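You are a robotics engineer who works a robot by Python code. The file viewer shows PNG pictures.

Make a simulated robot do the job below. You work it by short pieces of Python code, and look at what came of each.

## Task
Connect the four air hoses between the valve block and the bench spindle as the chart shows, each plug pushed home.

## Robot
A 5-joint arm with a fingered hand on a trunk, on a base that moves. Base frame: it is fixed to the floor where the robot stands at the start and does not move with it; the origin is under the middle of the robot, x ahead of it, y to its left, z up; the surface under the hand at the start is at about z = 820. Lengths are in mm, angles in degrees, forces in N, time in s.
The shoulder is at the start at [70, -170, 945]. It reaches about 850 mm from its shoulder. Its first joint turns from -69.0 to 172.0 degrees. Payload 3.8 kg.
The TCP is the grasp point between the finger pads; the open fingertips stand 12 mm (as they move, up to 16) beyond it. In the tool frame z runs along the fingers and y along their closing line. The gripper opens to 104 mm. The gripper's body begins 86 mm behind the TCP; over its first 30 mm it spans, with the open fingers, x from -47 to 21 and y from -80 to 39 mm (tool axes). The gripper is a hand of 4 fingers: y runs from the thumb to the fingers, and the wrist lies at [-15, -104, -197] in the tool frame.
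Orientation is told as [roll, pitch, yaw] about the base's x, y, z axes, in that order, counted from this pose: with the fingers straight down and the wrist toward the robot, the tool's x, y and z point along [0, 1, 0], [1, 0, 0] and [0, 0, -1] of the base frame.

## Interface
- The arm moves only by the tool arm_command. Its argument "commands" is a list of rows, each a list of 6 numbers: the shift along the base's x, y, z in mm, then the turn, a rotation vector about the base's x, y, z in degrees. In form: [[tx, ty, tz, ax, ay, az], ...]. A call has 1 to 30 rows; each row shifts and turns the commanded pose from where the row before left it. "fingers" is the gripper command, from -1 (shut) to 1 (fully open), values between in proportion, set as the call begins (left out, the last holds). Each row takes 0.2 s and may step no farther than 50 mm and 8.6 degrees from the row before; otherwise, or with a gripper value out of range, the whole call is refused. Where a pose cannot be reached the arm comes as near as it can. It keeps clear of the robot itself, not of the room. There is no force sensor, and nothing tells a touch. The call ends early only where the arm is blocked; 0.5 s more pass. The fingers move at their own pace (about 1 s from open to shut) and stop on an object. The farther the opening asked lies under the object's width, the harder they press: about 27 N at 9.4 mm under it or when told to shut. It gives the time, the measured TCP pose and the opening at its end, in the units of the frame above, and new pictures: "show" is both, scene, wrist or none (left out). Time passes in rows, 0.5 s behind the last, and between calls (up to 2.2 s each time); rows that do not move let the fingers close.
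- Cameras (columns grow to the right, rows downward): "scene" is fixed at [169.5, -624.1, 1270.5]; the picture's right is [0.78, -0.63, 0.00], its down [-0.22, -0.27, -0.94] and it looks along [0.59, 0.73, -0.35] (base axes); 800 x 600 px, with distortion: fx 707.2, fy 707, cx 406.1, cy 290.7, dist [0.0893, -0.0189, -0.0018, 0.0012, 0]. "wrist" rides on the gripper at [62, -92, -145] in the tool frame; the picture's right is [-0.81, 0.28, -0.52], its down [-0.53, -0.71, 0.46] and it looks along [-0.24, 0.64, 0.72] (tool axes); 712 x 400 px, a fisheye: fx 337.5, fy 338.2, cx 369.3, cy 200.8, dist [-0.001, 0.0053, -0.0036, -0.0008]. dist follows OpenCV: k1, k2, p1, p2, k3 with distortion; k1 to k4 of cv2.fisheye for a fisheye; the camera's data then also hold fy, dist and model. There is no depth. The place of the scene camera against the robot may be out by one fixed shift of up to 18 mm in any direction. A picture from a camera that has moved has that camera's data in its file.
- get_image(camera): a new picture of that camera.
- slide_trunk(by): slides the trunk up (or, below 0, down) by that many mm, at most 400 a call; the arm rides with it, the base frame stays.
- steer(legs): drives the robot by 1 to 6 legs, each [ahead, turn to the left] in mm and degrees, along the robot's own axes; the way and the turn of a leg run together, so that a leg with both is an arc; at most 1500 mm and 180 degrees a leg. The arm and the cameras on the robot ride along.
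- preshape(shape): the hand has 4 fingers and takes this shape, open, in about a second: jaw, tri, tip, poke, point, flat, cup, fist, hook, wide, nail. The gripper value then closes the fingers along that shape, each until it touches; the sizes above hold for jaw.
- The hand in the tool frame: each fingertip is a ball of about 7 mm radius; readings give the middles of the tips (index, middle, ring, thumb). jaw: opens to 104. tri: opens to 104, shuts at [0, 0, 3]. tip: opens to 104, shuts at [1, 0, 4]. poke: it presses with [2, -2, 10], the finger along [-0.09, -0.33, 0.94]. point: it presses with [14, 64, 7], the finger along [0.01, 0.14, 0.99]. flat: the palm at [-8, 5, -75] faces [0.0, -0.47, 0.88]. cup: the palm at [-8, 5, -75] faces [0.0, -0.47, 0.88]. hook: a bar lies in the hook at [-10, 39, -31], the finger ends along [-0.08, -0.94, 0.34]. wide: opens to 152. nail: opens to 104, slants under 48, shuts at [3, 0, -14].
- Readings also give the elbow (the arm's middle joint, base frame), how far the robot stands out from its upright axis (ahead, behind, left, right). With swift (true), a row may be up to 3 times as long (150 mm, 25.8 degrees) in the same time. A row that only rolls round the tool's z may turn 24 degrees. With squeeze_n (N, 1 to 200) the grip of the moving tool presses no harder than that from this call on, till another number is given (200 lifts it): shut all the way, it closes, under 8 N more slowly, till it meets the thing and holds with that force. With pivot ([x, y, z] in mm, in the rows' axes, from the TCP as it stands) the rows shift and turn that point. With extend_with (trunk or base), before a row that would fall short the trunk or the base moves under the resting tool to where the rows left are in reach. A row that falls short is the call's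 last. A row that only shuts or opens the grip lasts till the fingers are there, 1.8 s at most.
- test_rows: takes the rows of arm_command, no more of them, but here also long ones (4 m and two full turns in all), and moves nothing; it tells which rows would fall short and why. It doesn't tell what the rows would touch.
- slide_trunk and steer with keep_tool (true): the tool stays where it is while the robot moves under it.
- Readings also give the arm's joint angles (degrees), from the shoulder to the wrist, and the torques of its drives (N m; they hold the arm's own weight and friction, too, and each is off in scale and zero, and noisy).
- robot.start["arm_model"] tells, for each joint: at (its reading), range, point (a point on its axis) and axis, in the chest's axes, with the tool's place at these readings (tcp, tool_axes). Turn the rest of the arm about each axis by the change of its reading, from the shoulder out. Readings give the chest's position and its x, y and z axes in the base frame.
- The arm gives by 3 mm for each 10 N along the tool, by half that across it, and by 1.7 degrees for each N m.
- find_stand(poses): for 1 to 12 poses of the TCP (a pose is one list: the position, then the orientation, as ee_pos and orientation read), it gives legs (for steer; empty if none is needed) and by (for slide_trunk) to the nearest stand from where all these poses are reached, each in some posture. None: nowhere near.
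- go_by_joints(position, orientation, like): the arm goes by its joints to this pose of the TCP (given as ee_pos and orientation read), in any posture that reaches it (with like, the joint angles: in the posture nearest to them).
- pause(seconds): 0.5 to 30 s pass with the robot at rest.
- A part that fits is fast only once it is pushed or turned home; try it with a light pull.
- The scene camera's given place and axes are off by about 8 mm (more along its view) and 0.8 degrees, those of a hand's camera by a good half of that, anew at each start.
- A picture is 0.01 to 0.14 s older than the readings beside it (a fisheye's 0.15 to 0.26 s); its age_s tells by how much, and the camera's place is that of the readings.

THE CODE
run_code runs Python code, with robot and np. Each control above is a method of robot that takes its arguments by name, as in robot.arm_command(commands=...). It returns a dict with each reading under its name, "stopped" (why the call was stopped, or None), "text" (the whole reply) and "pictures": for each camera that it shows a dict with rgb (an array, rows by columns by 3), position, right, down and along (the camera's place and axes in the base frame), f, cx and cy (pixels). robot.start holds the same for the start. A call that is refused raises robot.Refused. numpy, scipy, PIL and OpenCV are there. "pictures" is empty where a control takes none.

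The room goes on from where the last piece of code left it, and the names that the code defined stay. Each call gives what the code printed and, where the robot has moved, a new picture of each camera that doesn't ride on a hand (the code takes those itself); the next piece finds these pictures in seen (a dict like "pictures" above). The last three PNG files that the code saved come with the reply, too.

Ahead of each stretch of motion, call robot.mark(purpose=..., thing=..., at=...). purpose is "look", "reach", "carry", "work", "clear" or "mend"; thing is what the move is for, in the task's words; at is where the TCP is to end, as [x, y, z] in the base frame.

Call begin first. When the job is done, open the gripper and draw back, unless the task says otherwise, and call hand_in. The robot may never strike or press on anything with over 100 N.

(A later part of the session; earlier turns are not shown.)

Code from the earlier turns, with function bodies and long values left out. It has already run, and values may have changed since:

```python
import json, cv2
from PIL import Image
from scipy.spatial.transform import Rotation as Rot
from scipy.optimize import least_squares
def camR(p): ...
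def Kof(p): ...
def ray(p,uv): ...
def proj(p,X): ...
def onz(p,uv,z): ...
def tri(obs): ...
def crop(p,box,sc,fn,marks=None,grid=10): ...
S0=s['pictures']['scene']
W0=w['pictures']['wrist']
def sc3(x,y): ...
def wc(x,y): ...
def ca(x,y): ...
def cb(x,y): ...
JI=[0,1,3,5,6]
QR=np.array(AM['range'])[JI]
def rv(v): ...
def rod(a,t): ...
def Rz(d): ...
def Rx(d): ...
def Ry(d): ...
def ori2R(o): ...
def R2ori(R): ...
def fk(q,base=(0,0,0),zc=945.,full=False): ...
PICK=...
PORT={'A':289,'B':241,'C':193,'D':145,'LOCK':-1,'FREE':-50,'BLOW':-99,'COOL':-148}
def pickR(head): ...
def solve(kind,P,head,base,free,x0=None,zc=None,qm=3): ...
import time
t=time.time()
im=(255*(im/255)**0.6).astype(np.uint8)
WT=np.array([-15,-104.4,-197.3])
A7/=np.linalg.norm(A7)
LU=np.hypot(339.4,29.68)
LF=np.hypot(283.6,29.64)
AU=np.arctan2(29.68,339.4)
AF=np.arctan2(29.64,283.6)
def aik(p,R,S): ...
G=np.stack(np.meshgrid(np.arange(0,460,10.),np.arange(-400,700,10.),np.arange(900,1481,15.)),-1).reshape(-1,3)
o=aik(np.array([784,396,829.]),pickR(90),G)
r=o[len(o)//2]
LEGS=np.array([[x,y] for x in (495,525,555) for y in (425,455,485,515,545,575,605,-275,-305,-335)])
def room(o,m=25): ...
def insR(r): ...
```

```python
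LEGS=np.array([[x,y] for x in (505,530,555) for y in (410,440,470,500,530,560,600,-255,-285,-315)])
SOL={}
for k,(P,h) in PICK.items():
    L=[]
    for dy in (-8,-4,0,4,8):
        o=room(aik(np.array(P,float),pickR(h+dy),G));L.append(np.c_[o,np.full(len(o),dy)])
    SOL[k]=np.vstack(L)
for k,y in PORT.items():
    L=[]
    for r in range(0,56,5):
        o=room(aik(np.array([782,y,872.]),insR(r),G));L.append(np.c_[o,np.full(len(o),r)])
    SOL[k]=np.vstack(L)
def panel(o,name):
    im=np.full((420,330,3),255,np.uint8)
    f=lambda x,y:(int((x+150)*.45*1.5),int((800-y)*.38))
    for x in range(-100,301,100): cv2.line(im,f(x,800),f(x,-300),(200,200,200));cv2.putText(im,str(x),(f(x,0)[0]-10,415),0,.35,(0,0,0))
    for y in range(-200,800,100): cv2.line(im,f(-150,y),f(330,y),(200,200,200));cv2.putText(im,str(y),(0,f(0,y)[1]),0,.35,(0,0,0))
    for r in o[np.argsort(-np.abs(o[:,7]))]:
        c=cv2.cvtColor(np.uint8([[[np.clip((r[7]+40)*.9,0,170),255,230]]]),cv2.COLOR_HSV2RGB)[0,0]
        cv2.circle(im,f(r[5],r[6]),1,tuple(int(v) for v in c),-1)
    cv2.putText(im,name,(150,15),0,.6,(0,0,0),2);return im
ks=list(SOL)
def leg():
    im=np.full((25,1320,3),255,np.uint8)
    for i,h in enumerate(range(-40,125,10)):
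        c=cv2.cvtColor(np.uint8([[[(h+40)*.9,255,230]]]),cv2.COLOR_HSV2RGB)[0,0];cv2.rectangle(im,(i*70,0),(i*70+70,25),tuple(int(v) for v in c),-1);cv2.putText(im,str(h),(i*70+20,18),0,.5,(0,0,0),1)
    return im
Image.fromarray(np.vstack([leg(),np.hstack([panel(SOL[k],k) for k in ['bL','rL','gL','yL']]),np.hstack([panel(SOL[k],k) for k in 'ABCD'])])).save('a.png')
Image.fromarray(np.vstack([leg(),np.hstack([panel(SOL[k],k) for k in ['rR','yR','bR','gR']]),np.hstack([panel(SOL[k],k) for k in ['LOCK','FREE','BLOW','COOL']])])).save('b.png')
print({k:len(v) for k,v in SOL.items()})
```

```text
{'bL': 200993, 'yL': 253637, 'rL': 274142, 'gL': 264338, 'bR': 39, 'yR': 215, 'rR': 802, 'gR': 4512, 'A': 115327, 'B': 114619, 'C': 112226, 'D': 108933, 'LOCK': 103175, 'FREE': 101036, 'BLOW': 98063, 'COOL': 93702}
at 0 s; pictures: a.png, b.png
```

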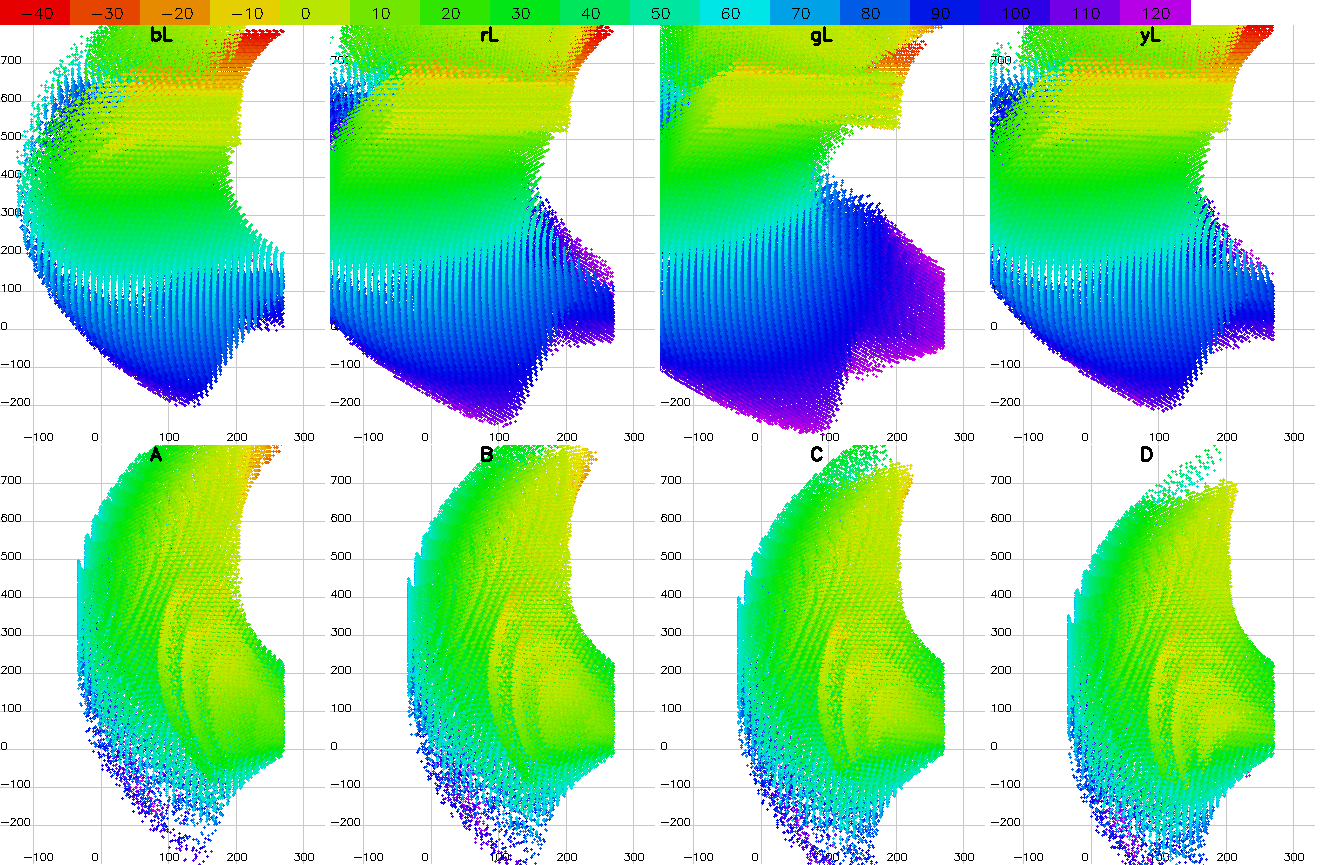

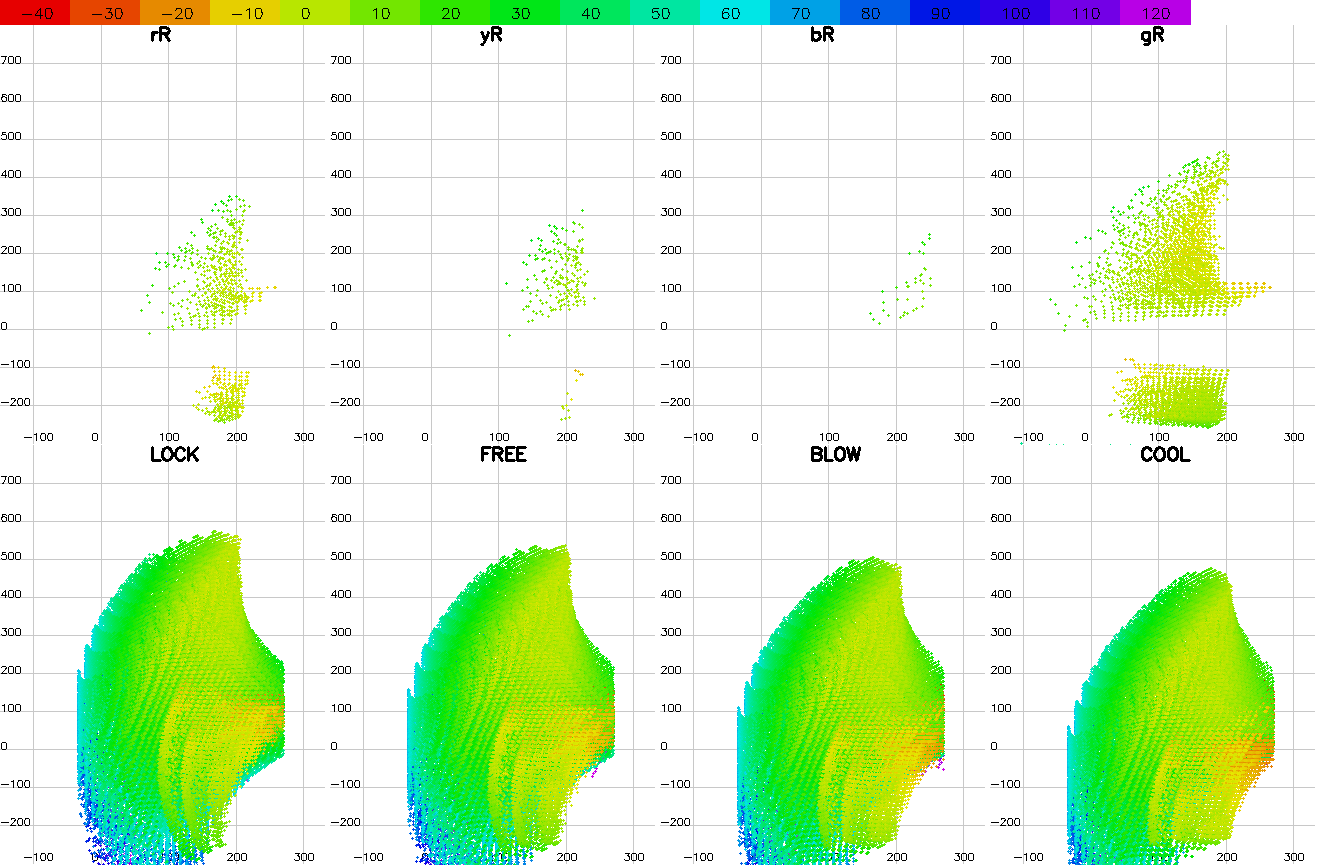

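```python
def shoulder(base,z):
    return np.array([base[0],base[1],z+.1])+Rz(base[2])@np.array([70,-169.5,0])
def ik1(p,R,base,z):
    """closed form, elbow-down; returns q and the constraint residual (deg); None if out of reach"""
    S=shoulder(base,z);W=p+R@WT;a7=R@A7;D=W-S;L=np.linalg.norm(D);e=D/L
    c=(LU**2+LF**2-L**2)/(2*LU*LF)
    if abs(c)>=1: return None
    n=np.cross(a7,e);n/=np.linalg.norm(n);t=np.cross(n,e)
    q4=np.pi-np.arccos(c)+AU+AF;ang=-np.arccos((LU**2+L**2-LF**2)/(2*LU*L))-AU
    u=np.cos(ang)*e+np.sin(ang)*t;fw=np.cross(n,u);f=np.cos(q4)*u+np.sin(q4)*fw
    q6=np.arctan2(np.cross(f,a7)@n,f@a7);q7=np.arctan2(np.cross(-n,R[:,0])@a7,-n@R[:,0])
    B=Rz(base[2]);q1=np.arctan2(fw[2],fw@B[:,0]);q2=np.arctan2(-u@B[:,1],-n@B[:,1])
    return np.degrees([q1,q2,q4,q6,q7]),np.degrees(np.arcsin(fw@B[:,1]))
def roots(fun,xs):
    v=[fun(x) for x in xs];out=[]
    for i in range(len(xs)-1):
        if v[i] is None or v[i+1] is None: continue
        a,b=v[i][1],v[i+1][1]
        if a*b<=0 and abs(a-b)<40:
            x=xs[i]+(xs[i+1]-xs[i])*a/(a-b);r=fun(x)
            if r is not None and np.all(r[0]>QR[:,0]+1) and np.all(r[0]<QR[:,1]-1): out.append((x,r[0]))
    return out
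for base in [(100,330,30),(100,300,40),(60,300,40),(120,450,15),(150,560,0),(60,200,55),(60,400,25)]:
    print('BASE',base)
    for z in (1050,1150,1250,1350):
        t=''
        for k in ['bL','rL','gL','yL']:
            r=roots(lambda d:ik1(np.array(PICK[k][0],float),pickR(PICK[k][1]+d),base,z),np.arange(-30,31,3.))
            t+=f' {k}:'+(f'{r[0][0]:5.1f}' if r else '  -  ')
        for k in 'ABCD':
            r=roots(lambda d:ik1(np.array([785,PORT[k],872.]),insR(d),base,z),np.arange(-10,60,3.))
            t+=f' {k}:'+(f'{r[0][0]:5.1f} q4={r[0][1][2]:3.0f} q6={r[0][1][3]:4.0f}' if r else '  -  ')
        print(z,t)
```

```text
BASE (100, 330, 30)
1050  bL:  5.5 rL:  -   gL:  -   yL: 17.0 A:  -   B:  -   C:  -   D:  -  
1150  bL:  6.3 rL: 20.0 gL:  -   yL: 17.7 A:  -   B:  -   C:  -   D:  -  
1250  bL:  8.6 rL: 21.4 gL:  -   yL: 19.0 A: 20.5 q4= 66 q6=-113 B: 16.8 q4= 67 q6=-114 C: 13.0 q4= 68 q6=-113 D:  9.2 q4= 68 q6=-112
1350  bL: 11.4 rL: 22.8 gL:  -   yL: 20.5 A: 21.6 q4= 49 q6= -95 B: 18.2 q4= 51 q6= -96 C: 14.8 q4= 52 q6= -95 D: 11.5 q4= 52 q6= -94
BASE (100, 300, 40)
1050  bL: -3.4 rL:  -   gL:  -   yL:  -   A:  -   B:  -   C:  -   D:  -  
1150  bL: -1.9 rL: 13.4 gL:  -   yL: 10.8 A:  -   B:  -   C:  -   D:  -  
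1250  bL:  2.6 rL: 17.5 gL:  -   yL: 14.5 A:  -   B:  -   C:  -   D:  -  
1350  bL:  8.1 rL: 21.6 gL:  -   yL: 18.5 A: 14.3 q4= 53 q6=-100 B: 10.4 q4= 55 q6=-100 C:  6.5 q4= 56 q6=-100 D:  2.7 q4= 56 q6= -99
BASE (60, 300, 40)
1050  bL: -3.7 rL:  -   gL:  -   yL:  6.2 A:  -   B:  -   C:  -   D:  -  
1150  bL: -2.7 rL:  9.5 gL: 28.0 yL:  7.7 A:  -   B:  -   C:  -   D:  -  
1250  bL:  1.2 rL: 13.6 gL: 29.9 yL: 11.3 A: 15.7 q4= 54 q6=-109 B: 11.9 q4= 56 q6=-110 C:  7.9 q4= 58 q6=-109 D:  4.0 q4= 58 q6=-108
1350  bL:  6.4 rL: 18.0 gL:  -   yL: 15.4 A: 17.9 q4= 32 q6= -88 B: 14.3 q4= 36 q6= -89 C: 10.9 q4= 37 q6= -89 D:  7.7 q4= 37 q6= -88
BASE (120, 450, 15)
1050  bL:  1.8 rL:  -   gL:  -   yL: 11.9 A:  -   B:  -   C:  -   D:  -  
1150  bL:  2.3 rL: 12.7 gL: 27.3 yL: 12.0 A:  -   B:  -   C:  -   D:  -  
1250  bL:  3.6 rL: 13.1 gL: 24.4 yL: 12.3 A: 24.8 q4= 64 q6=-109 B: 21.6 q4= 63 q6=-108 C: 18.6 q4= 62 q6=-106 D: 15.9 q4= 59 q6=-103
1350  bL:  5.1 rL: 13.4 gL:  -   yL: 12.5 A: 25.7 q4= 47 q6= -91 B: 22.9 q4= 46 q6= -89 C: 20.3 q4= 43 q6= -87 D: 18.3 q4= 37 q6= -83
BASE (150, 560, 0)
1050  bL: -1.8 rL:  -   gL:  -   yL:  -   A:  -   B:  -   C:  -   D: 29.8 q4= 39 q6=-113
1150  bL: -1.7 rL:  4.8 gL: 13.3 yL:  5.8 A:  -   B:  -   C: 25.8 q4= 53 q6=-110 D: 25.1 q4= 44 q6=-104
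1250  bL: -1.5 rL:  4.1 gL: 10.0 yL:  4.9 A: 29.3 q4= 55 q6=-103 B: 27.0 q4= 50 q6=-100 C: 25.2 q4= 43 q6= -95 D: 24.9 q4= 30 q6= -87
1350  bL: -1.3 rL:  3.3 gL:  -   yL:  4.0 A: 30.2 q4= 31 q6= -81 B:  -   C:  -   D:  -  
BASE (60, 200, 55)
1050  bL: -8.4 rL:  -   gL:  -   yL:  2.6 A:  -   B:  -   C:  -   D:  -  
1150  bL: -7.6 rL:  6.7 gL: 28.4 yL:  4.4 A:  -   B:  -   C:  -   D:  -  
1250  bL: -1.9 rL: 13.1 gL:  -   yL: 10.0 A:  9.0 q4= 49 q6=-112 B:  4.2 q4= 53 q6=-114 C:  -   D:  -  
1350  bL:  6.5 rL: 20.4 gL:  -   yL: 16.8 A: 12.7 q4= 25 q6= -88 B:  7.7 q4= 32 q6= -93 C:  3.1 q4= 36 q6= -94 D: -1.3 q4= 38 q6= -95
BASE (60, 400, 25)
1050  bL: -1.6 rL:  -   gL:  -   yL:  6.8 A:  -   B:  -   C:  -   D:  -  
1150  bL: -0.9 rL:  8.4 gL: 23.0 yL:  7.6 A:  -   B:  -   C: 18.5 q4= 55 q6=-113 D: 16.1 q4= 53 q6=-111
1250  bL:  1.3 rL: 10.6 gL: 23.2 yL:  9.4 A: 22.9 q4= 46 q6=-101 B: 20.2 q4= 47 q6=-101 C: 17.6 q4= 45 q6= -99 D: 15.4 q4= 42 q6= -96
1350  bL:  4.2 rL: 12.9 gL: 23.3 yL: 11.5 A:  -   B:  -   C:  -   D:  -
at 0 s; pictures: none, as the robot has not moved
```

```python
robot.mark(purpose='reach',thing='blue hose, plug at the valve end',at=[784,392,832])
r=robot.preshape(shape='tri');print(r['text'])
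W1=robot.get_image(camera='wrist')['pictures']['wrist'];S1=robot.get_image(camera='scene')['pictures']['scene']
def pose(r): return np.array(r['ee_pos'],float),ori2R(r['orientation'])
p,R=pose(r);tips=p+np.array(r['fingertips'])@R.T
crop(S1,(300,0,480,120),7,'a.png',proj(S1,tips));crop(W1,(250,80,712,400),3,'b.png',proj(W1,tips),20)
```

```text
time_s: 0.9
ee_pos: [594.8, -66.6, 1198.7]
orientation: [0.0, 0.0, 0.0]
width: 102.2
shape: tri
fingertips: [[7.4, 58.4, 3.2], [-9.6, 59.4, 3.7], [-24.7, -6.2, -49.5], [0.5, -58.3, 1.4]]
joint angles: [127.0, -8.3, 0.0, 21.9, 0.0, -111.9, 8.3]
joint torques: [14.12, 2.59, 0.25, 4.44, -0.13, 0.51, -0.12]
elbow: [321.1, -120.4, 1172.9]
trunk travel left (down, up): [-398.0, 542.0]
robot x, y, heading: [0.4, 3.3, 0.1]
stands out: [671.0, 272.0, 309.0, 309.0]
chest position: [-0.2, 1.1, 945.0]
chest axes: [[1.0, 0.0, 0.0], [0.0, 1.0, 0.0001], [0.0, -0.0001, 1.0]]
at 1 s; pictures: scene, a.png, b.png
```

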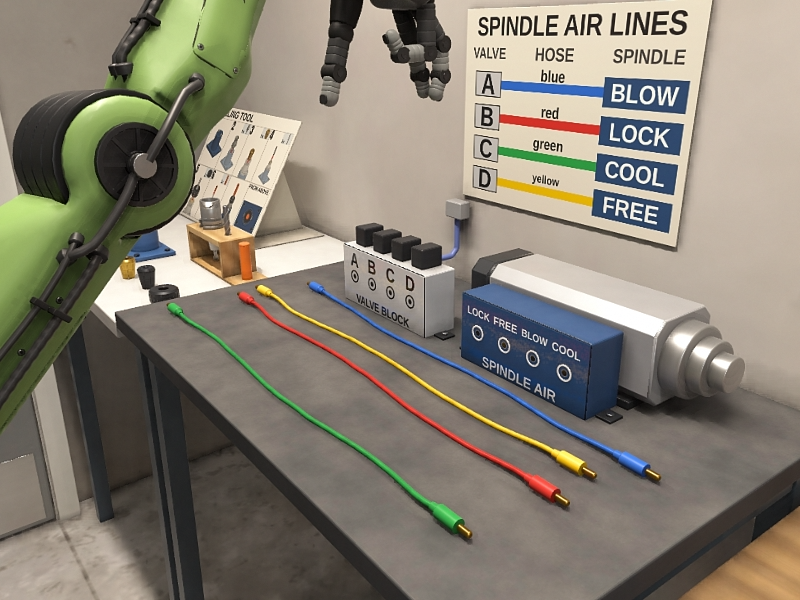

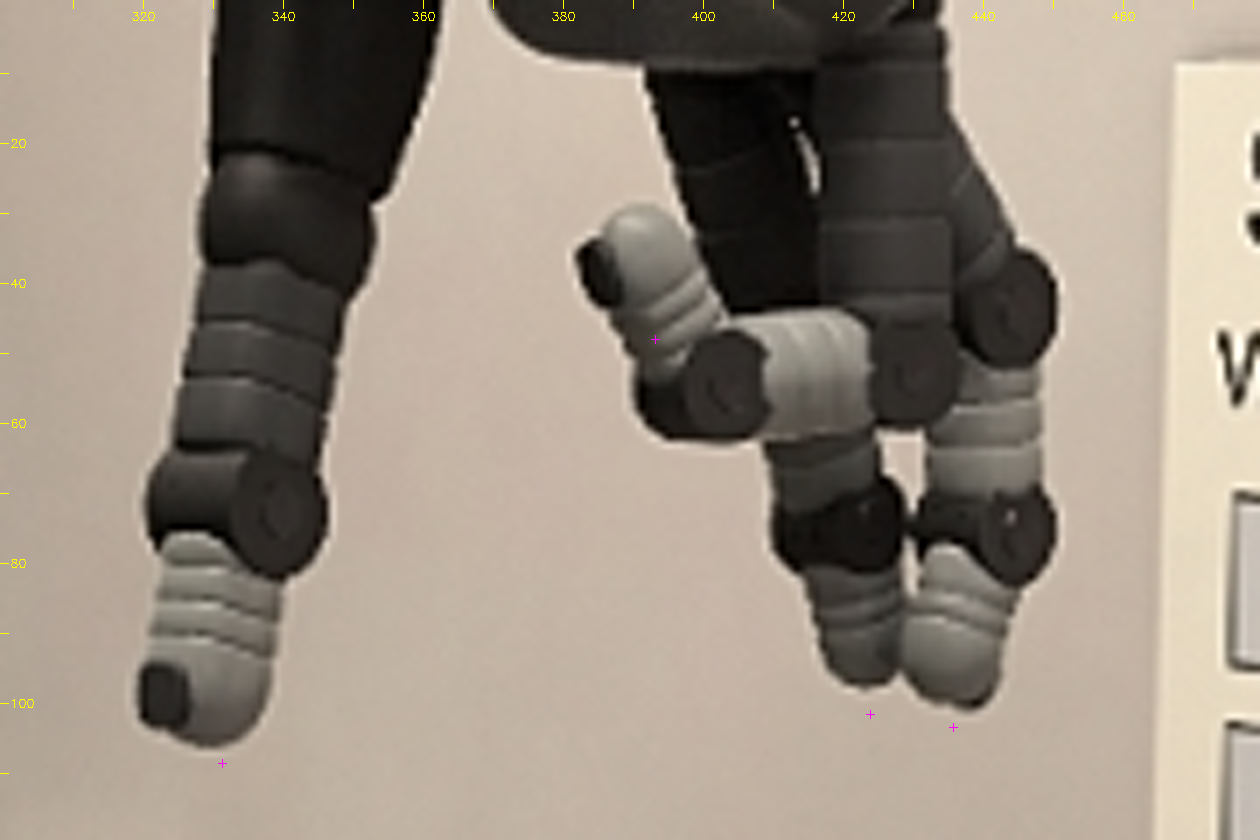

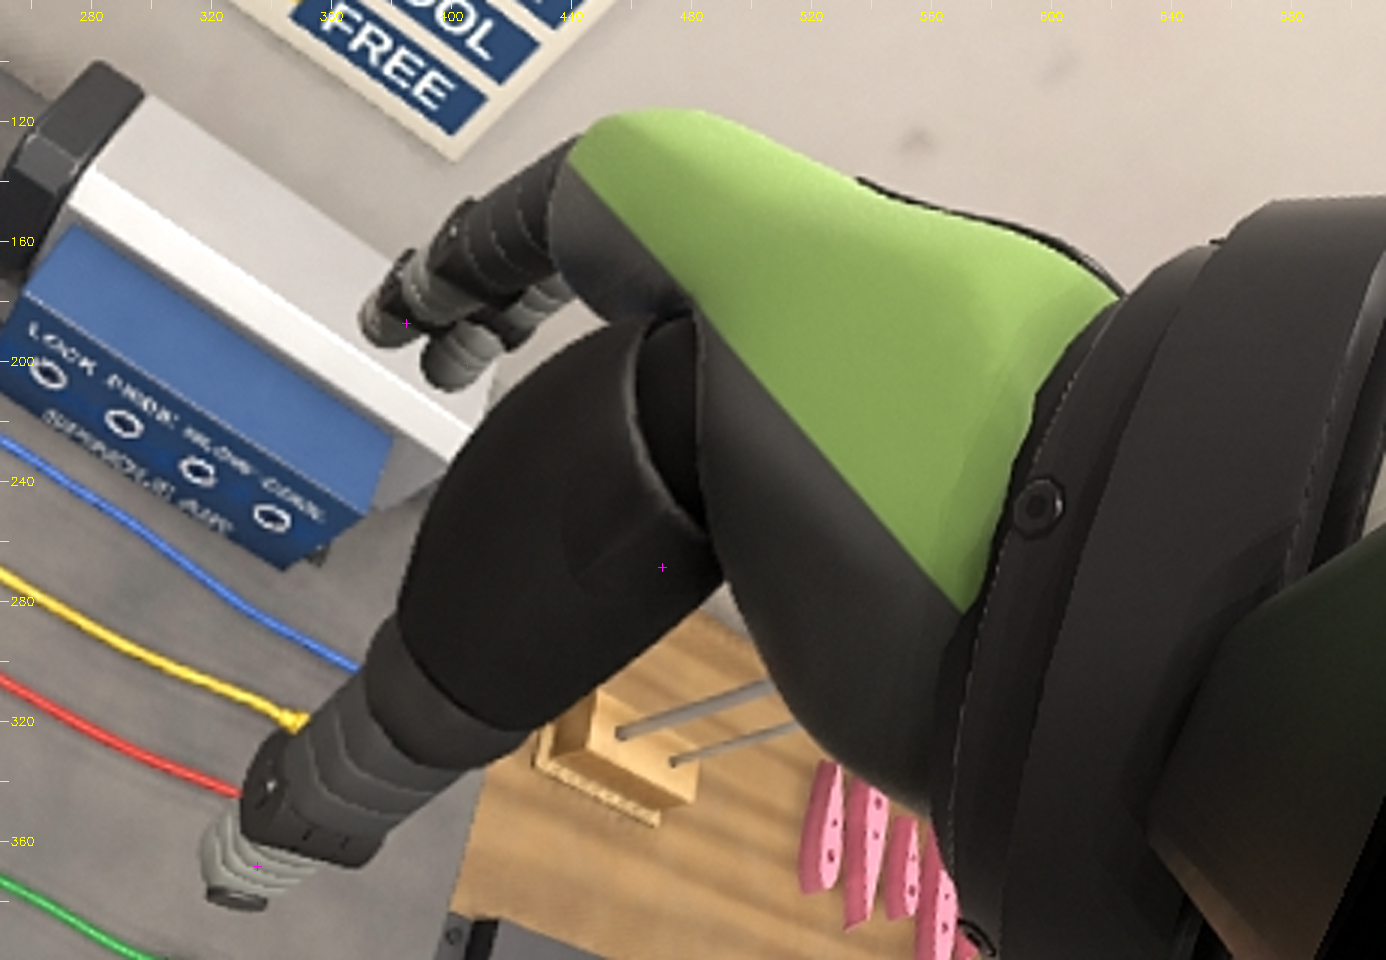

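```python
TA=6
def gR(head,a=TA,b=0): return pickR(head)@Rx(b)@Ry(a)
def iR(r,a=TA): return insR(r)@Ry(a)
res=[]
for bx in range(40,200,20):
  for by in range(300,681,40):
    for h in range(-10,50,5):
      if len(room(np.array([[0,0,0,0,0,bx,by,h,0.]])))==0: continue
      for z in (1200,1250,1300):
        base=(bx,by,h);ds=[];qs=[]
        for k in ['gL','bL']:
            r=roots(lambda d:ik1(np.array(PICK[k][0],float),gR(PICK[k][1]+d),base,z),np.arange(-12,13,6.))
            if not r: break
            ds.append(r[0][0]);qs.append(r[0][1])
        else:
            rs=[]
            for k,x in [('A',785),('D',785),('A',700)]:
                r=roots(lambda d:ik1(np.array([x,PORT[k],872.]),iR(d),base,z),np.arange(0,50,8.))
                if not r: break
                rs.append(r[0][0]);qs.append(r[0][1])
            else:
                qs=np.array(qs);res.append([bx,by,h,z,*ds,*rs,qs[:,2].min(),qs[:,3].min()])
res=np.array(res);res=res[(res[:,-2]>30)&(res[:,-1]>-111)]
print(res[np.argsort(np.abs(res[:,4:6]).max(1))][:40])
```

```text
[[ 140.    540.      0.   1300.      3.52   -7.22   29.84   23.14   26.93   33.57 -105.75]
 [ 120.    500.     10.   1300.      6.73   -8.22   25.37   16.94   22.14   48.5  -108.13]
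 [ 100.    500.     10.   1300.      5.78   -8.35   26.4    19.83   22.79   34.24 -105.8 ]
 [ 120.    500.      5.   1300.      8.91   -4.74   29.32   21.95   26.65   39.08 -106.37]
 [  80.    460.     15.   1300.     10.05   -6.35   25.9    18.8    22.28   36.1  -106.16]
 [  80.    460.     20.   1300.      7.94  -10.31   21.62   13.31   17.48   44.7  -108.17]
 [  60.    420.     25.   1300.     10.88   -8.82   21.2    12.64   16.8    42.99 -108.32]
 [ 100.    460.     15.   1300.     10.93   -6.1    24.8    16.     21.7    49.43 -108.63]
 [ 140.    500.      0.   1300.     11.07   -1.36   32.29   24.36   30.4    42.32 -106.86]
 [ 120.    460.     15.   1300.     11.89   -5.78   23.9    13.98   21.18   58.98 -110.85]]
at 1 s; pictures: none, as the robot has not moved
```

```python
VIEWS=[dict(p=W1,tp=pose(r)[0],tR=pose(r)[1],name='start')]
SCN=[dict(p=S1,r=r)]
cur=r
def state(r=None):
    r=r or cur
    p,R=pose(r);q=np.array(r['joint angles'])[JI];c=r['chest position'];ax=np.array(r['chest axes'])
    return p,R,q,(c[0],c[1],np.degrees(np.arctan2(ax[0,1],ax[0,0]))),c[2]
def rotv(R): return np.degrees(Rot.from_matrix(R).as_rotvec())
def near(p,R,q0,base,z,Wm=None,qm=1.5):
    """joints that hit p exactly with the least orientation error"""
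    Wm=np.eye(3) if Wm is None else Wm
    def res(q):
        pp,RR=fk(q,base,z);return np.r_[(pp-p)*5,Wm@rotv(RR@R.T),(q-q0)*1e-3]
    lo,hi=QR[:,0]+qm,QR[:,1]-qm;lo[2]=13
    o=least_squares(res,np.clip(q0,lo+1e-3,hi-1e-3),bounds=(lo,hi));pp,RR=fk(o.x,base,z)
    return o.x,pp,RR
def rows_of(poses,p,R):
    out=[]
    for pp,RR in poses:
        out.append([*(pp-p),*rotv(RR@R.T)]);p,R=pp,RR
    return np.array(out)
def ease(n,k=2):
    v=np.array([min(1,(i+1)/(k+1),(n-i)/(k+1)) for i in range(n)]);return np.cumsum(v)/v.sum()
def retime(dense,vp,vr,k=2):
    P=np.array([d[0] for d in dense]);Rs=Rot.from_matrix(np.array([d[1] for d in dense]))
    ds=np.maximum(np.linalg.norm(np.diff(P,axis=0),axis=1)/vp,np.degrees((Rs[1:]*Rs[:-1].inv()).magnitude())/vr)+1e-6
    sarr=np.r_[0,np.cumsum(ds)];n=1
    while np.diff(np.r_[0,ease(n,k)]).max()*sarr[-1]>1: n+=1
    from scipy.spatial.transform import Slerp
    t=np.clip(ease(n,k)*sarr[-1],0,sarr[-1]);sl=Slerp(sarr,Rs)
    return [(np.array([np.interp(x,sarr,P[:,i]) for i in range(3)]),sl(x).as_matrix()) for x in t]
def jpath(qs,vp=42,vr=7.5):
    p,R,q,base,z=state();p0,R0=fk(q,base,z);qs=np.array([q]+list(qs),float)
    dense=[fk(a+(b-a)*t,base,z) for a,b in zip(qs[:-1],qs[1:]) for t in np.linspace(0,1,25)[:-1]]+[fk(qs[-1],base,z)]
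    return rows_of(retime(dense,vp,vr),p0,R0)
def show(r):
    print('t',r['time_s'],'stop',r['stopped'],'p',r['ee_pos'],'o',r['orientation'],'w',r['width'],'\n tips',r['fingertips'],'\n q',np.array(r['joint angles'])[JI],'tau',np.array(r['joint torques'])[JI],'chest',r['chest position'],'base',r['robot x, y, heading'])
    extra=[l for l in r['text'].split('\n') if l.split(':')[0] not in r or l.split(':')[0] in('stopped',)]
    if extra: print(' NOTE',extra)
def go(rows,**kw):
    global cur
    cur=robot.arm_command(commands=np.round(rows,3).tolist(),**kw);show(cur);return cur
def snap(name,n=3,keep=True):
    ws=[robot.get_image(camera='wrist')['pictures']['wrist'] for _ in range(n)]
    ss=[robot.get_image(camera='scene')['pictures']['scene'] for _ in range(n)]
    Wp=dict(ws[-1]);Wp['rgb']=np.mean([w_['rgb'] for w_ in ws],0).round().astype(np.uint8)
    Sp=dict(ss[-1]);Sp['rgb']=np.mean([w_['rgb'] for w_ in ss],0).round().astype(np.uint8)
    v=dict(p=Wp,s=Sp,tp=pose(cur)[0],tR=pose(cur)[1],name=name,r=cur)
    if keep: VIEWS.append(v)
    return v
rows=jpath([[80,0,76,-108,0]]);print(len(rows),rows.sum(0),fk([80,0,76,-108,0]))
print(state()[0]+np.cumsum(rows[:,:3],0))
print(robot.test_rows(commands=rows.tolist())['text'])
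```

```text
Traceback (most recent call last):
  File "code13", line 2, in <module>
    VIEWS=[dict(p=W1,tp=pose(r)[0],tR=pose(r)[1],name='start')]
                        ~~~~^^^
  File "code11", line 5, in pose
    def pose(r): return np.array(r['ee_pos'],float),ori2R(r['orientation'])
                                 ~^^^^^^^^^^
TypeError: list indices must be integers or slices, not str
at 1 s; pictures: none, as the robot has not moved
```

```python
cur=robot.get_image(camera='scene');print([k for k in cur])
if 'ee_pos' not in cur: cur=robot.start
VIEWS=[dict(p=W1,s=S1,tp=pose(cur)[0],tR=pose(cur)[1],name='start',r=dict(cur,fingertips=[[7.4,58.4,3.2],[-9.6,59.4,3.7],[-24.7,-6.2,-49.5],[0.5,-58.3,1.4]]))]
def state(r=None):
    r=r or cur
    p,R=pose(r);q=np.array(r['joint angles'])[JI];c=r['chest position'];ax=np.array(r['chest axes'])
    return p,R,q,(c[0],c[1],np.degrees(np.arctan2(ax[0,1],ax[0,0]))),c[2]
def rotv(R): return np.degrees(Rot.from_matrix(R).as_rotvec())
def near(p,R,q0,base,z,Wm=None,qm=1.5):
    Wm=np.eye(3) if Wm is None else Wm
    def res(q):
        pp,RR=fk(q,base,z);return np.r_[(pp-p)*5,Wm@rotv(RR@R.T),(q-q0)*1e-3]
    lo,hi=QR[:,0]+qm,QR[:,1]-qm;lo[2]=13
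    o=least_squares(res,np.clip(q0,lo+1e-3,hi-1e-3),bounds=(lo,hi));pp,RR=fk(o.x,base,z)
    return o.x,pp,RR
def rows_of(poses,p,R):
    out=[]
    for pp,RR in poses:
        out.append([*(pp-p),*rotv(RR@R.T)]);p,R=pp,RR
    return np.array(out)
def ease(n,k=2):
    v=np.array([min(1,(i+1)/(k+1),(n-i)/(k+1)) for i in range(n)]);return np.cumsum(v)/v.sum()
from scipy.spatial.transform import Slerp
def retime(dense,vp,vr,k=2):
    P=np.array([d[0] for d in dense]);Rs=Rot.from_matrix(np.array([d[1] for d in dense]))
    ds=np.maximum(np.linalg.norm(np.diff(P,axis=0),axis=1)/vp,np.degrees((Rs[1:]*Rs[:-1].inv()).magnitude())/vr)+1e-6
    sarr=np.r_[0,np.cumsum(ds)];n=1
    while np.diff(np.r_[0,ease(n,k)]).max()*sarr[-1]>1: n+=1
    t=np.clip(ease(n,k)*sarr[-1],0,sarr[-1]);sl=Slerp(sarr,Rs)
    return [(np.array([np.interp(x,sarr,P[:,i]) for i in range(3)]),sl(x).as_matrix()) for x in t]
def jpath(qs,vp=42,vr=7.5):
    p,R,q,base,z=state();p0,R0=fk(q,base,z);qs=np.array([q]+list(qs),float)
    dense=[fk(a+(b-a)*t,base,z) for a,b in zip(qs[:-1],qs[1:]) for t in np.linspace(0,1,25)[:-1]]+[fk(qs[-1],base,z)]
    return rows_of(retime(dense,vp,vr),p0,R0)
def show(r):
    print('t',r['time_s'],'stop',r['stopped'],'p',r['ee_pos'],'o',r['orientation'],'w',r['width'],'\n tips',r['fingertips'],'\n q',np.array(r['joint angles'])[JI],'tau',np.array(r['joint torques'])[JI],'chest',r['chest position'],'base',r['robot x, y, heading'])
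    extra=[l for l in r['text'].split('\n') if l.split(':')[0] not in r or l.split(':')[0] in('stopped',)]
    if extra: print(' NOTE',extra)
def go(rows,**kw):
    global cur
    cur=robot.arm_command(commands=np.round(rows,3).tolist(),**kw);show(cur);return cur
def snap(name,n=3,keep=True):
    ws=[robot.get_image(camera='wrist')['pictures']['wrist'] for _ in range(n)]
    ss=[robot.get_image(camera='scene')['pictures']['scene'] for _ in range(n)]
    Wp=dict(ws[-1]);Wp['rgb']=np.mean([w_['rgb'] for w_ in ws],0).round().astype(np.uint8)
    Sp=dict(ss[-1]);Sp['rgb']=np.mean([w_['rgb'] for w_ in ss],0).round().astype(np.uint8)
    v=dict(p=Wp,s=Sp,tp=pose(cur)[0],tR=pose(cur)[1],name=name,r=cur)
    if keep: VIEWS.append(v)
    return v
rows=jpath([[80,0,76,-108,0]]);print(len(rows),rows.sum(0),fk([80,0,76,-108,0]))
print(state()[0]+np.cumsum(rows[:,:3],0))
print(robot.test_rows(commands=rows.tolist())['text'])
```

```text
['stopped', 'text', 'taken', 'pictures']
9 [  97.62  -88.6  -210.75    0.12  -10.99   -0.23] (array([ 691.99, -154.5 ,  988.67]), array([[ 0.  ,  0.98,  0.19],
       [ 1.  , -0.  , -0.  ],
       [ 0.  ,  0.19, -0.98]]))
[[ 604.07  -69.82 1191.28]
 [ 621.5   -76.73 1175.36]
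 [ 644.62  -88.15 1149.  ]
 [ 663.65 -100.63 1119.99]
 [ 678.21 -113.9  1088.81]
 [ 688.04 -127.63 1056.03]
 [ 692.78 -141.52 1022.19]
 [ 693.11 -150.68  999.37]
 [ 692.42 -155.2   987.95]]
every row is in reach
fingertips at the last pose, as now bent (base frame): [[750.0, -147.0, 997.0], [751.0, -164.0, 996.0], [676.0, -180.0, 1036.0], [635.0, -155.0, 975.0]]
at 1 s; pictures: scene
```

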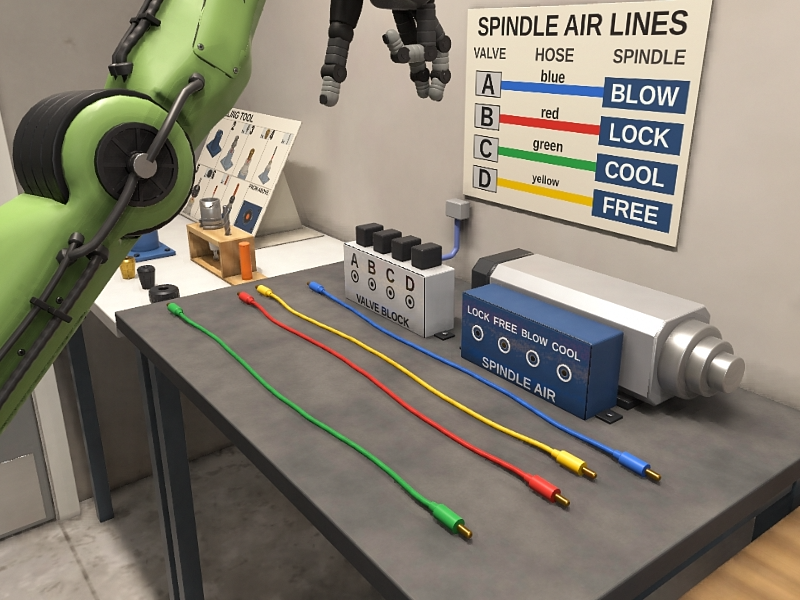

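```python
SREF=dict(S1);SREF['rgb']=np.mean([robot.get_image(camera='scene')['pictures']['scene']['rgb'] for _ in range(10)],0).round().astype(np.uint8)
VIEWS[0]['p']=dict(W1,rgb=np.mean([robot.get_image(camera='wrist')['pictures']['wrist']['rgb'] for _ in range(5)],0).round().astype(np.uint8));VIEWS[0]['s']=SREF
go(rows,fingers=-0.33)
v=snap('fold');p,R=pose(cur);tips=p+np.array(cur['fingertips'])@R.T
crop(v['p'],(0,0,712,400),2,'a.png',proj(v['p'],tips),20)
u=proj(v['s'],p);crop(v['s'],(u[0]-130,u[1]-160,u[0]+80,u[1]+30),5,'b.png',proj(v['s'],tips))
for V in VIEWS: print(V['tR'].T@(V['p']['position']-V['tp']),(camR(V['p'])@V['tR']).round(4).tolist())
```

```text
t 3.2 stop None p [692.4, -154.0, 987.6] o [-0.3, -11.0, 0.2] w 35.7 
 tips [[9.0, 24.6, 3.9], [-8.0, 24.7, 4.0], [-25.4, -6.7, -55.2], [0.3, -25.8, 3.6]] 
 q [  79.8    0.    76.2 -108.    -0.2] tau [17.2   1.27  3.85  0.76 -0.06] chest [-0.2, 1.1, 945.1] base [0.4, 3.3, 0.1]
[  63.6  -90.7 -145.3] [[-0.8106, 0.2765, -0.5163], [-0.5332, -0.7129, 0.4555], [-0.2422, 0.6445, 0.7253]]
[  61.35  -91.47 -145.44] [[-0.8119, 0.2741, -0.5156], [-0.5315, -0.7125, 0.4581], [-0.2418, 0.6459, 0.7241]]
at 3 s; pictures: scene, a.png, b.png
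```

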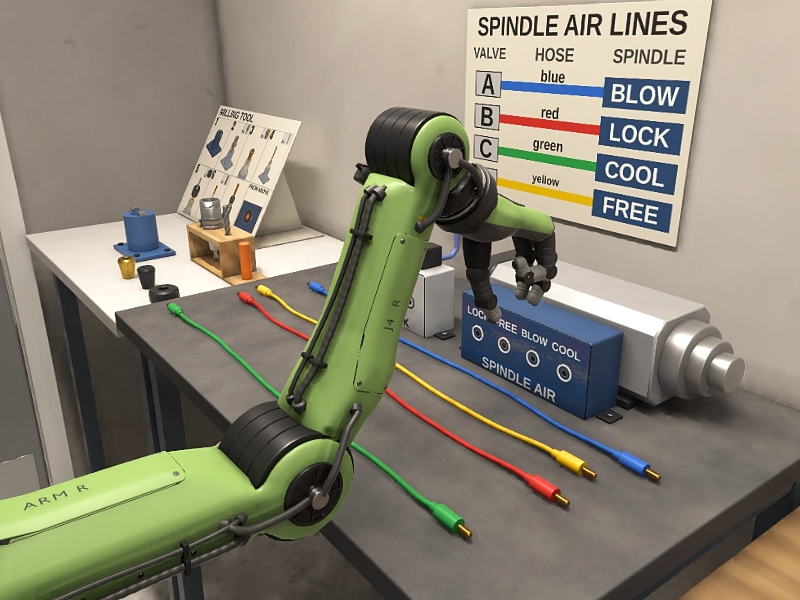

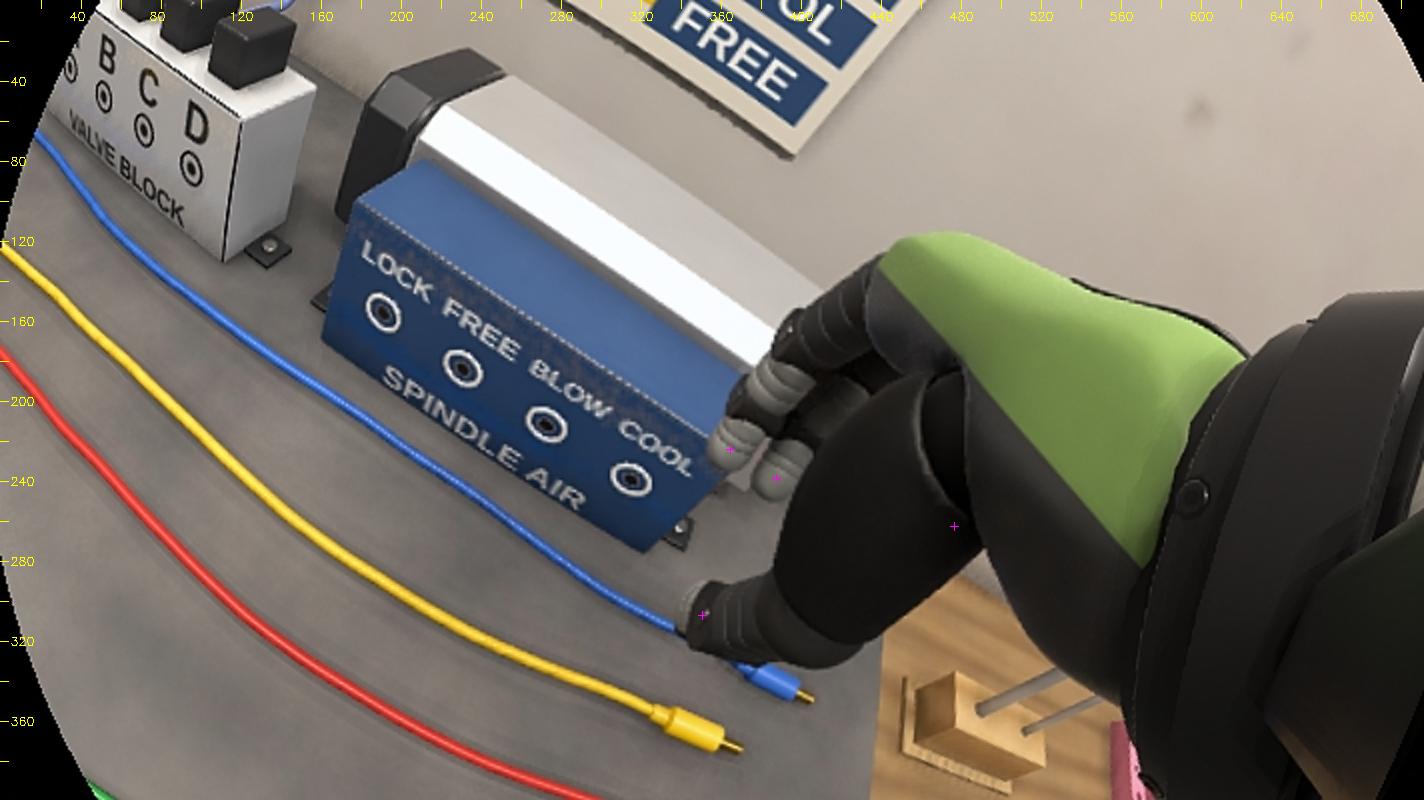

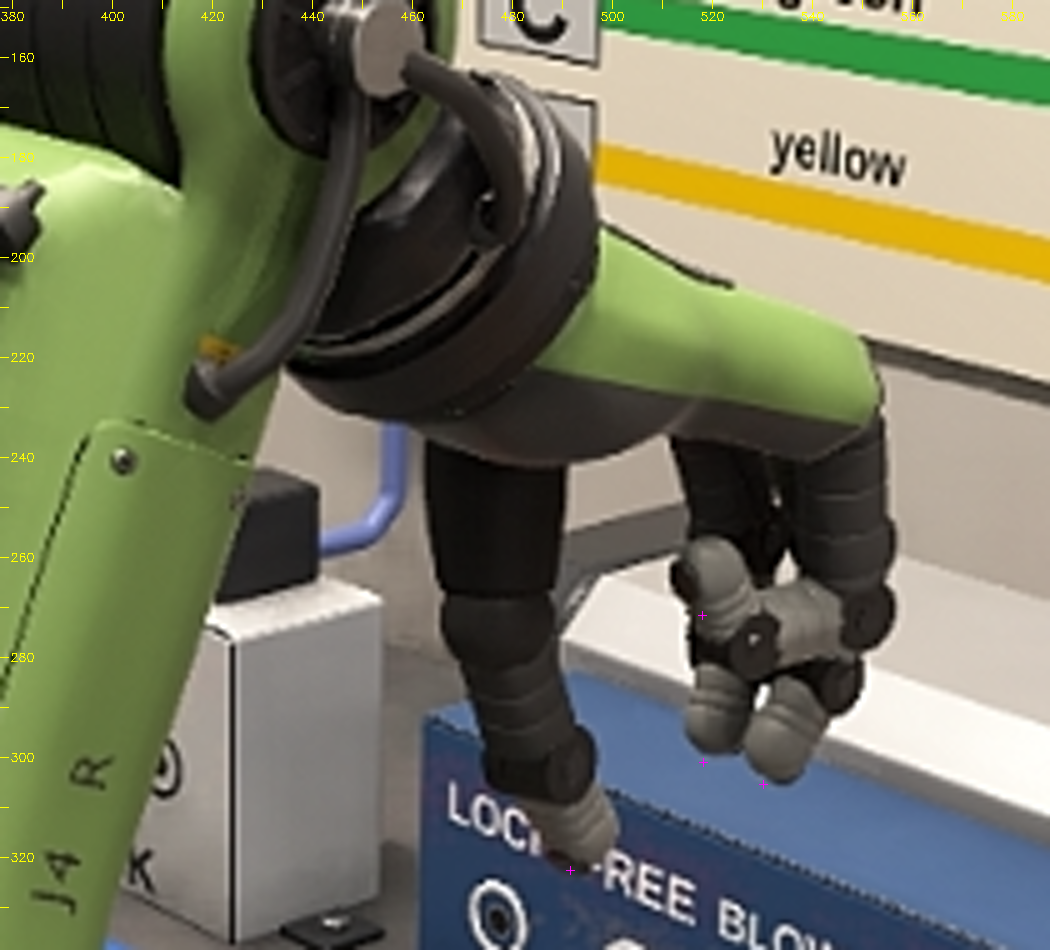

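```python
cur=robot.slide_trunk(by=355);show(cur)
v=snap('up')
def sim_legs(b,legs):
    x,y,h=b;tr=[]
    for a,t in legs:
        for i in range(50):
            x+=a/50*np.cos(np.radians(h+t/100));y+=a/50*np.sin(np.radians(h+t/100));h+=t/50;tr.append((x,y,h))
    return np.array(tr)
b0=state()[3]
o=least_squares(lambda u:sim_legs(b0,[[0,88],[u[0],0],[u[1],-83]])[-1,:2]-[125,510],[400,150]);legs=[[0,88],[o.x[0],0],[o.x[1],-83]];print(legs)
tr=sim_legs(b0,legs);hand=np.array([t[:2]+Rz(t[2])[:2,:2]@[740,-155] for t in tr]);print(hand.max(0))
cor=np.array([t[:2]+Rz(t[2])[:2,:2]@c for t in tr for c in ([272,309],[272,-309],[-272,309],[-272,-309])]);print(cor.max(0),cor.min(0))
crop(v['p'],(0,0,712,400),2,'a.png',None,20)
```

```text
t 8.2 stop None p [691.7, -155.2, 1341.9] o [-0.2, -10.9, 0.1] w 35.7 
 tips [[9.0, 24.6, 3.9], [-8.0, 24.7, 4.0], [-25.4, -6.7, -55.2], [0.3, -25.8, 3.6]] 
 q [  80.     0.1   76.  -108.    -0.2] tau [17.33  1.02  4.16  0.68 -0.12] chest [0.7, -0.0, 1298.6] base [0.4, 3.3, 0.1]
[[0, 88], [np.float64(393.7351427707529), 0], [np.float64(175.56056880926187), -83]]
[ 875.69 1127.64]
[466.1  898.19] [-410.94 -411.61]
at 8 s; pictures: scene, a.png
```

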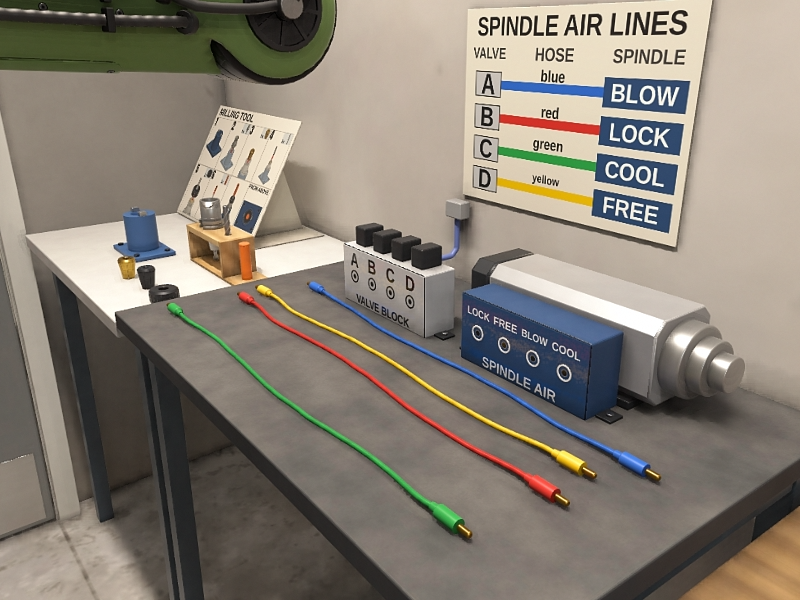

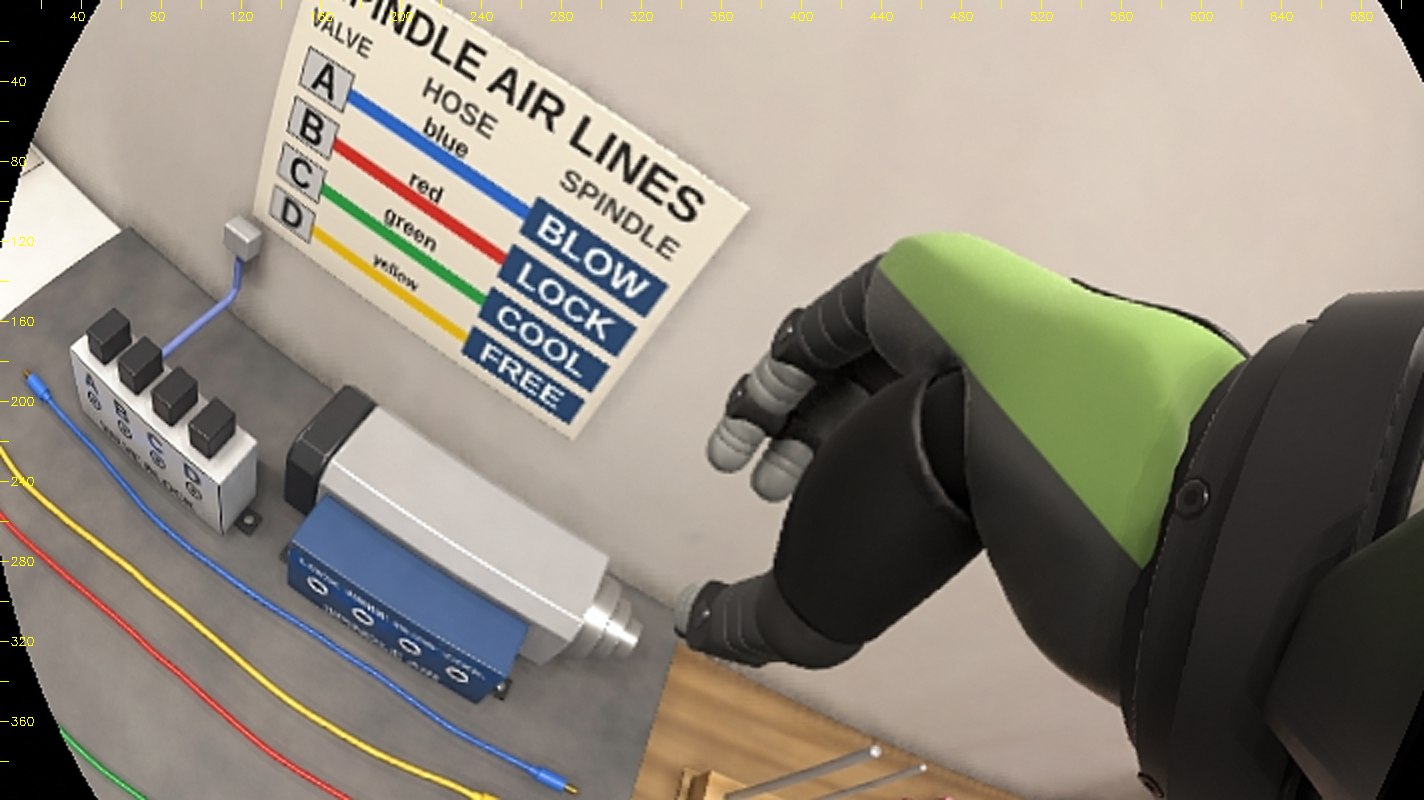

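```python
o=least_squares(lambda u:sim_legs(b0,[[0,98],[u[0],0],[u[1],-93]])[-1,:2]-[125,510],[400,150]);legs=[[0,98.],[float(o.x[0]),0],[float(o.x[1]),-93.]];print(legs)
tr=sim_legs(b0,legs);hand=np.array([t[:2]+Rz(t[2])[:2,:2]@[740,-155] for t in tr]);print(hand.max(0))
cor=np.array([t[:2]+Rz(t[2])[:2,:2]@c for t in tr for c in ([272,309],[272,-309],[-272,309],[-272,-309])]);print(cor.max(0),cor.min(0))
if hand.max(0)[1]<1080 and cor.max(0)[0]<480:
    cur=robot.steer(legs=legs);show(cur);print(cur['stands out'])
    v=snap('left');crop(v['p'],(0,0,712,400),2,'a.png',None,20)
```

```text
[[0, 98.0], [303.5732713869219, 0], [299.32439581219916, -93.0]]
[ 875.69 1066.78]
[440.21 889.7 ] [-422.34 -411.66]
t 18.8 stop None p [817.0, 402.0, 1341.9] o [0.0, -10.9, 4.5] w 35.7 
 tips [[9.0, 24.6, 3.9], [-8.0, 24.7, 4.0], [-25.4, -6.7, -55.2], [0.3, -25.8, 3.6]] 
 q [  80.1    0.    75.9 -108.1   -0.1] tau [17.07  1.06  4.13  0.65 -0.12] chest [115.9, 501.9, 1297.4] base [115.1, 505.8, 4.6]
[747.0, 272.0, 309.0, 309.0]
at 19 s; pictures: scene, a.png
```

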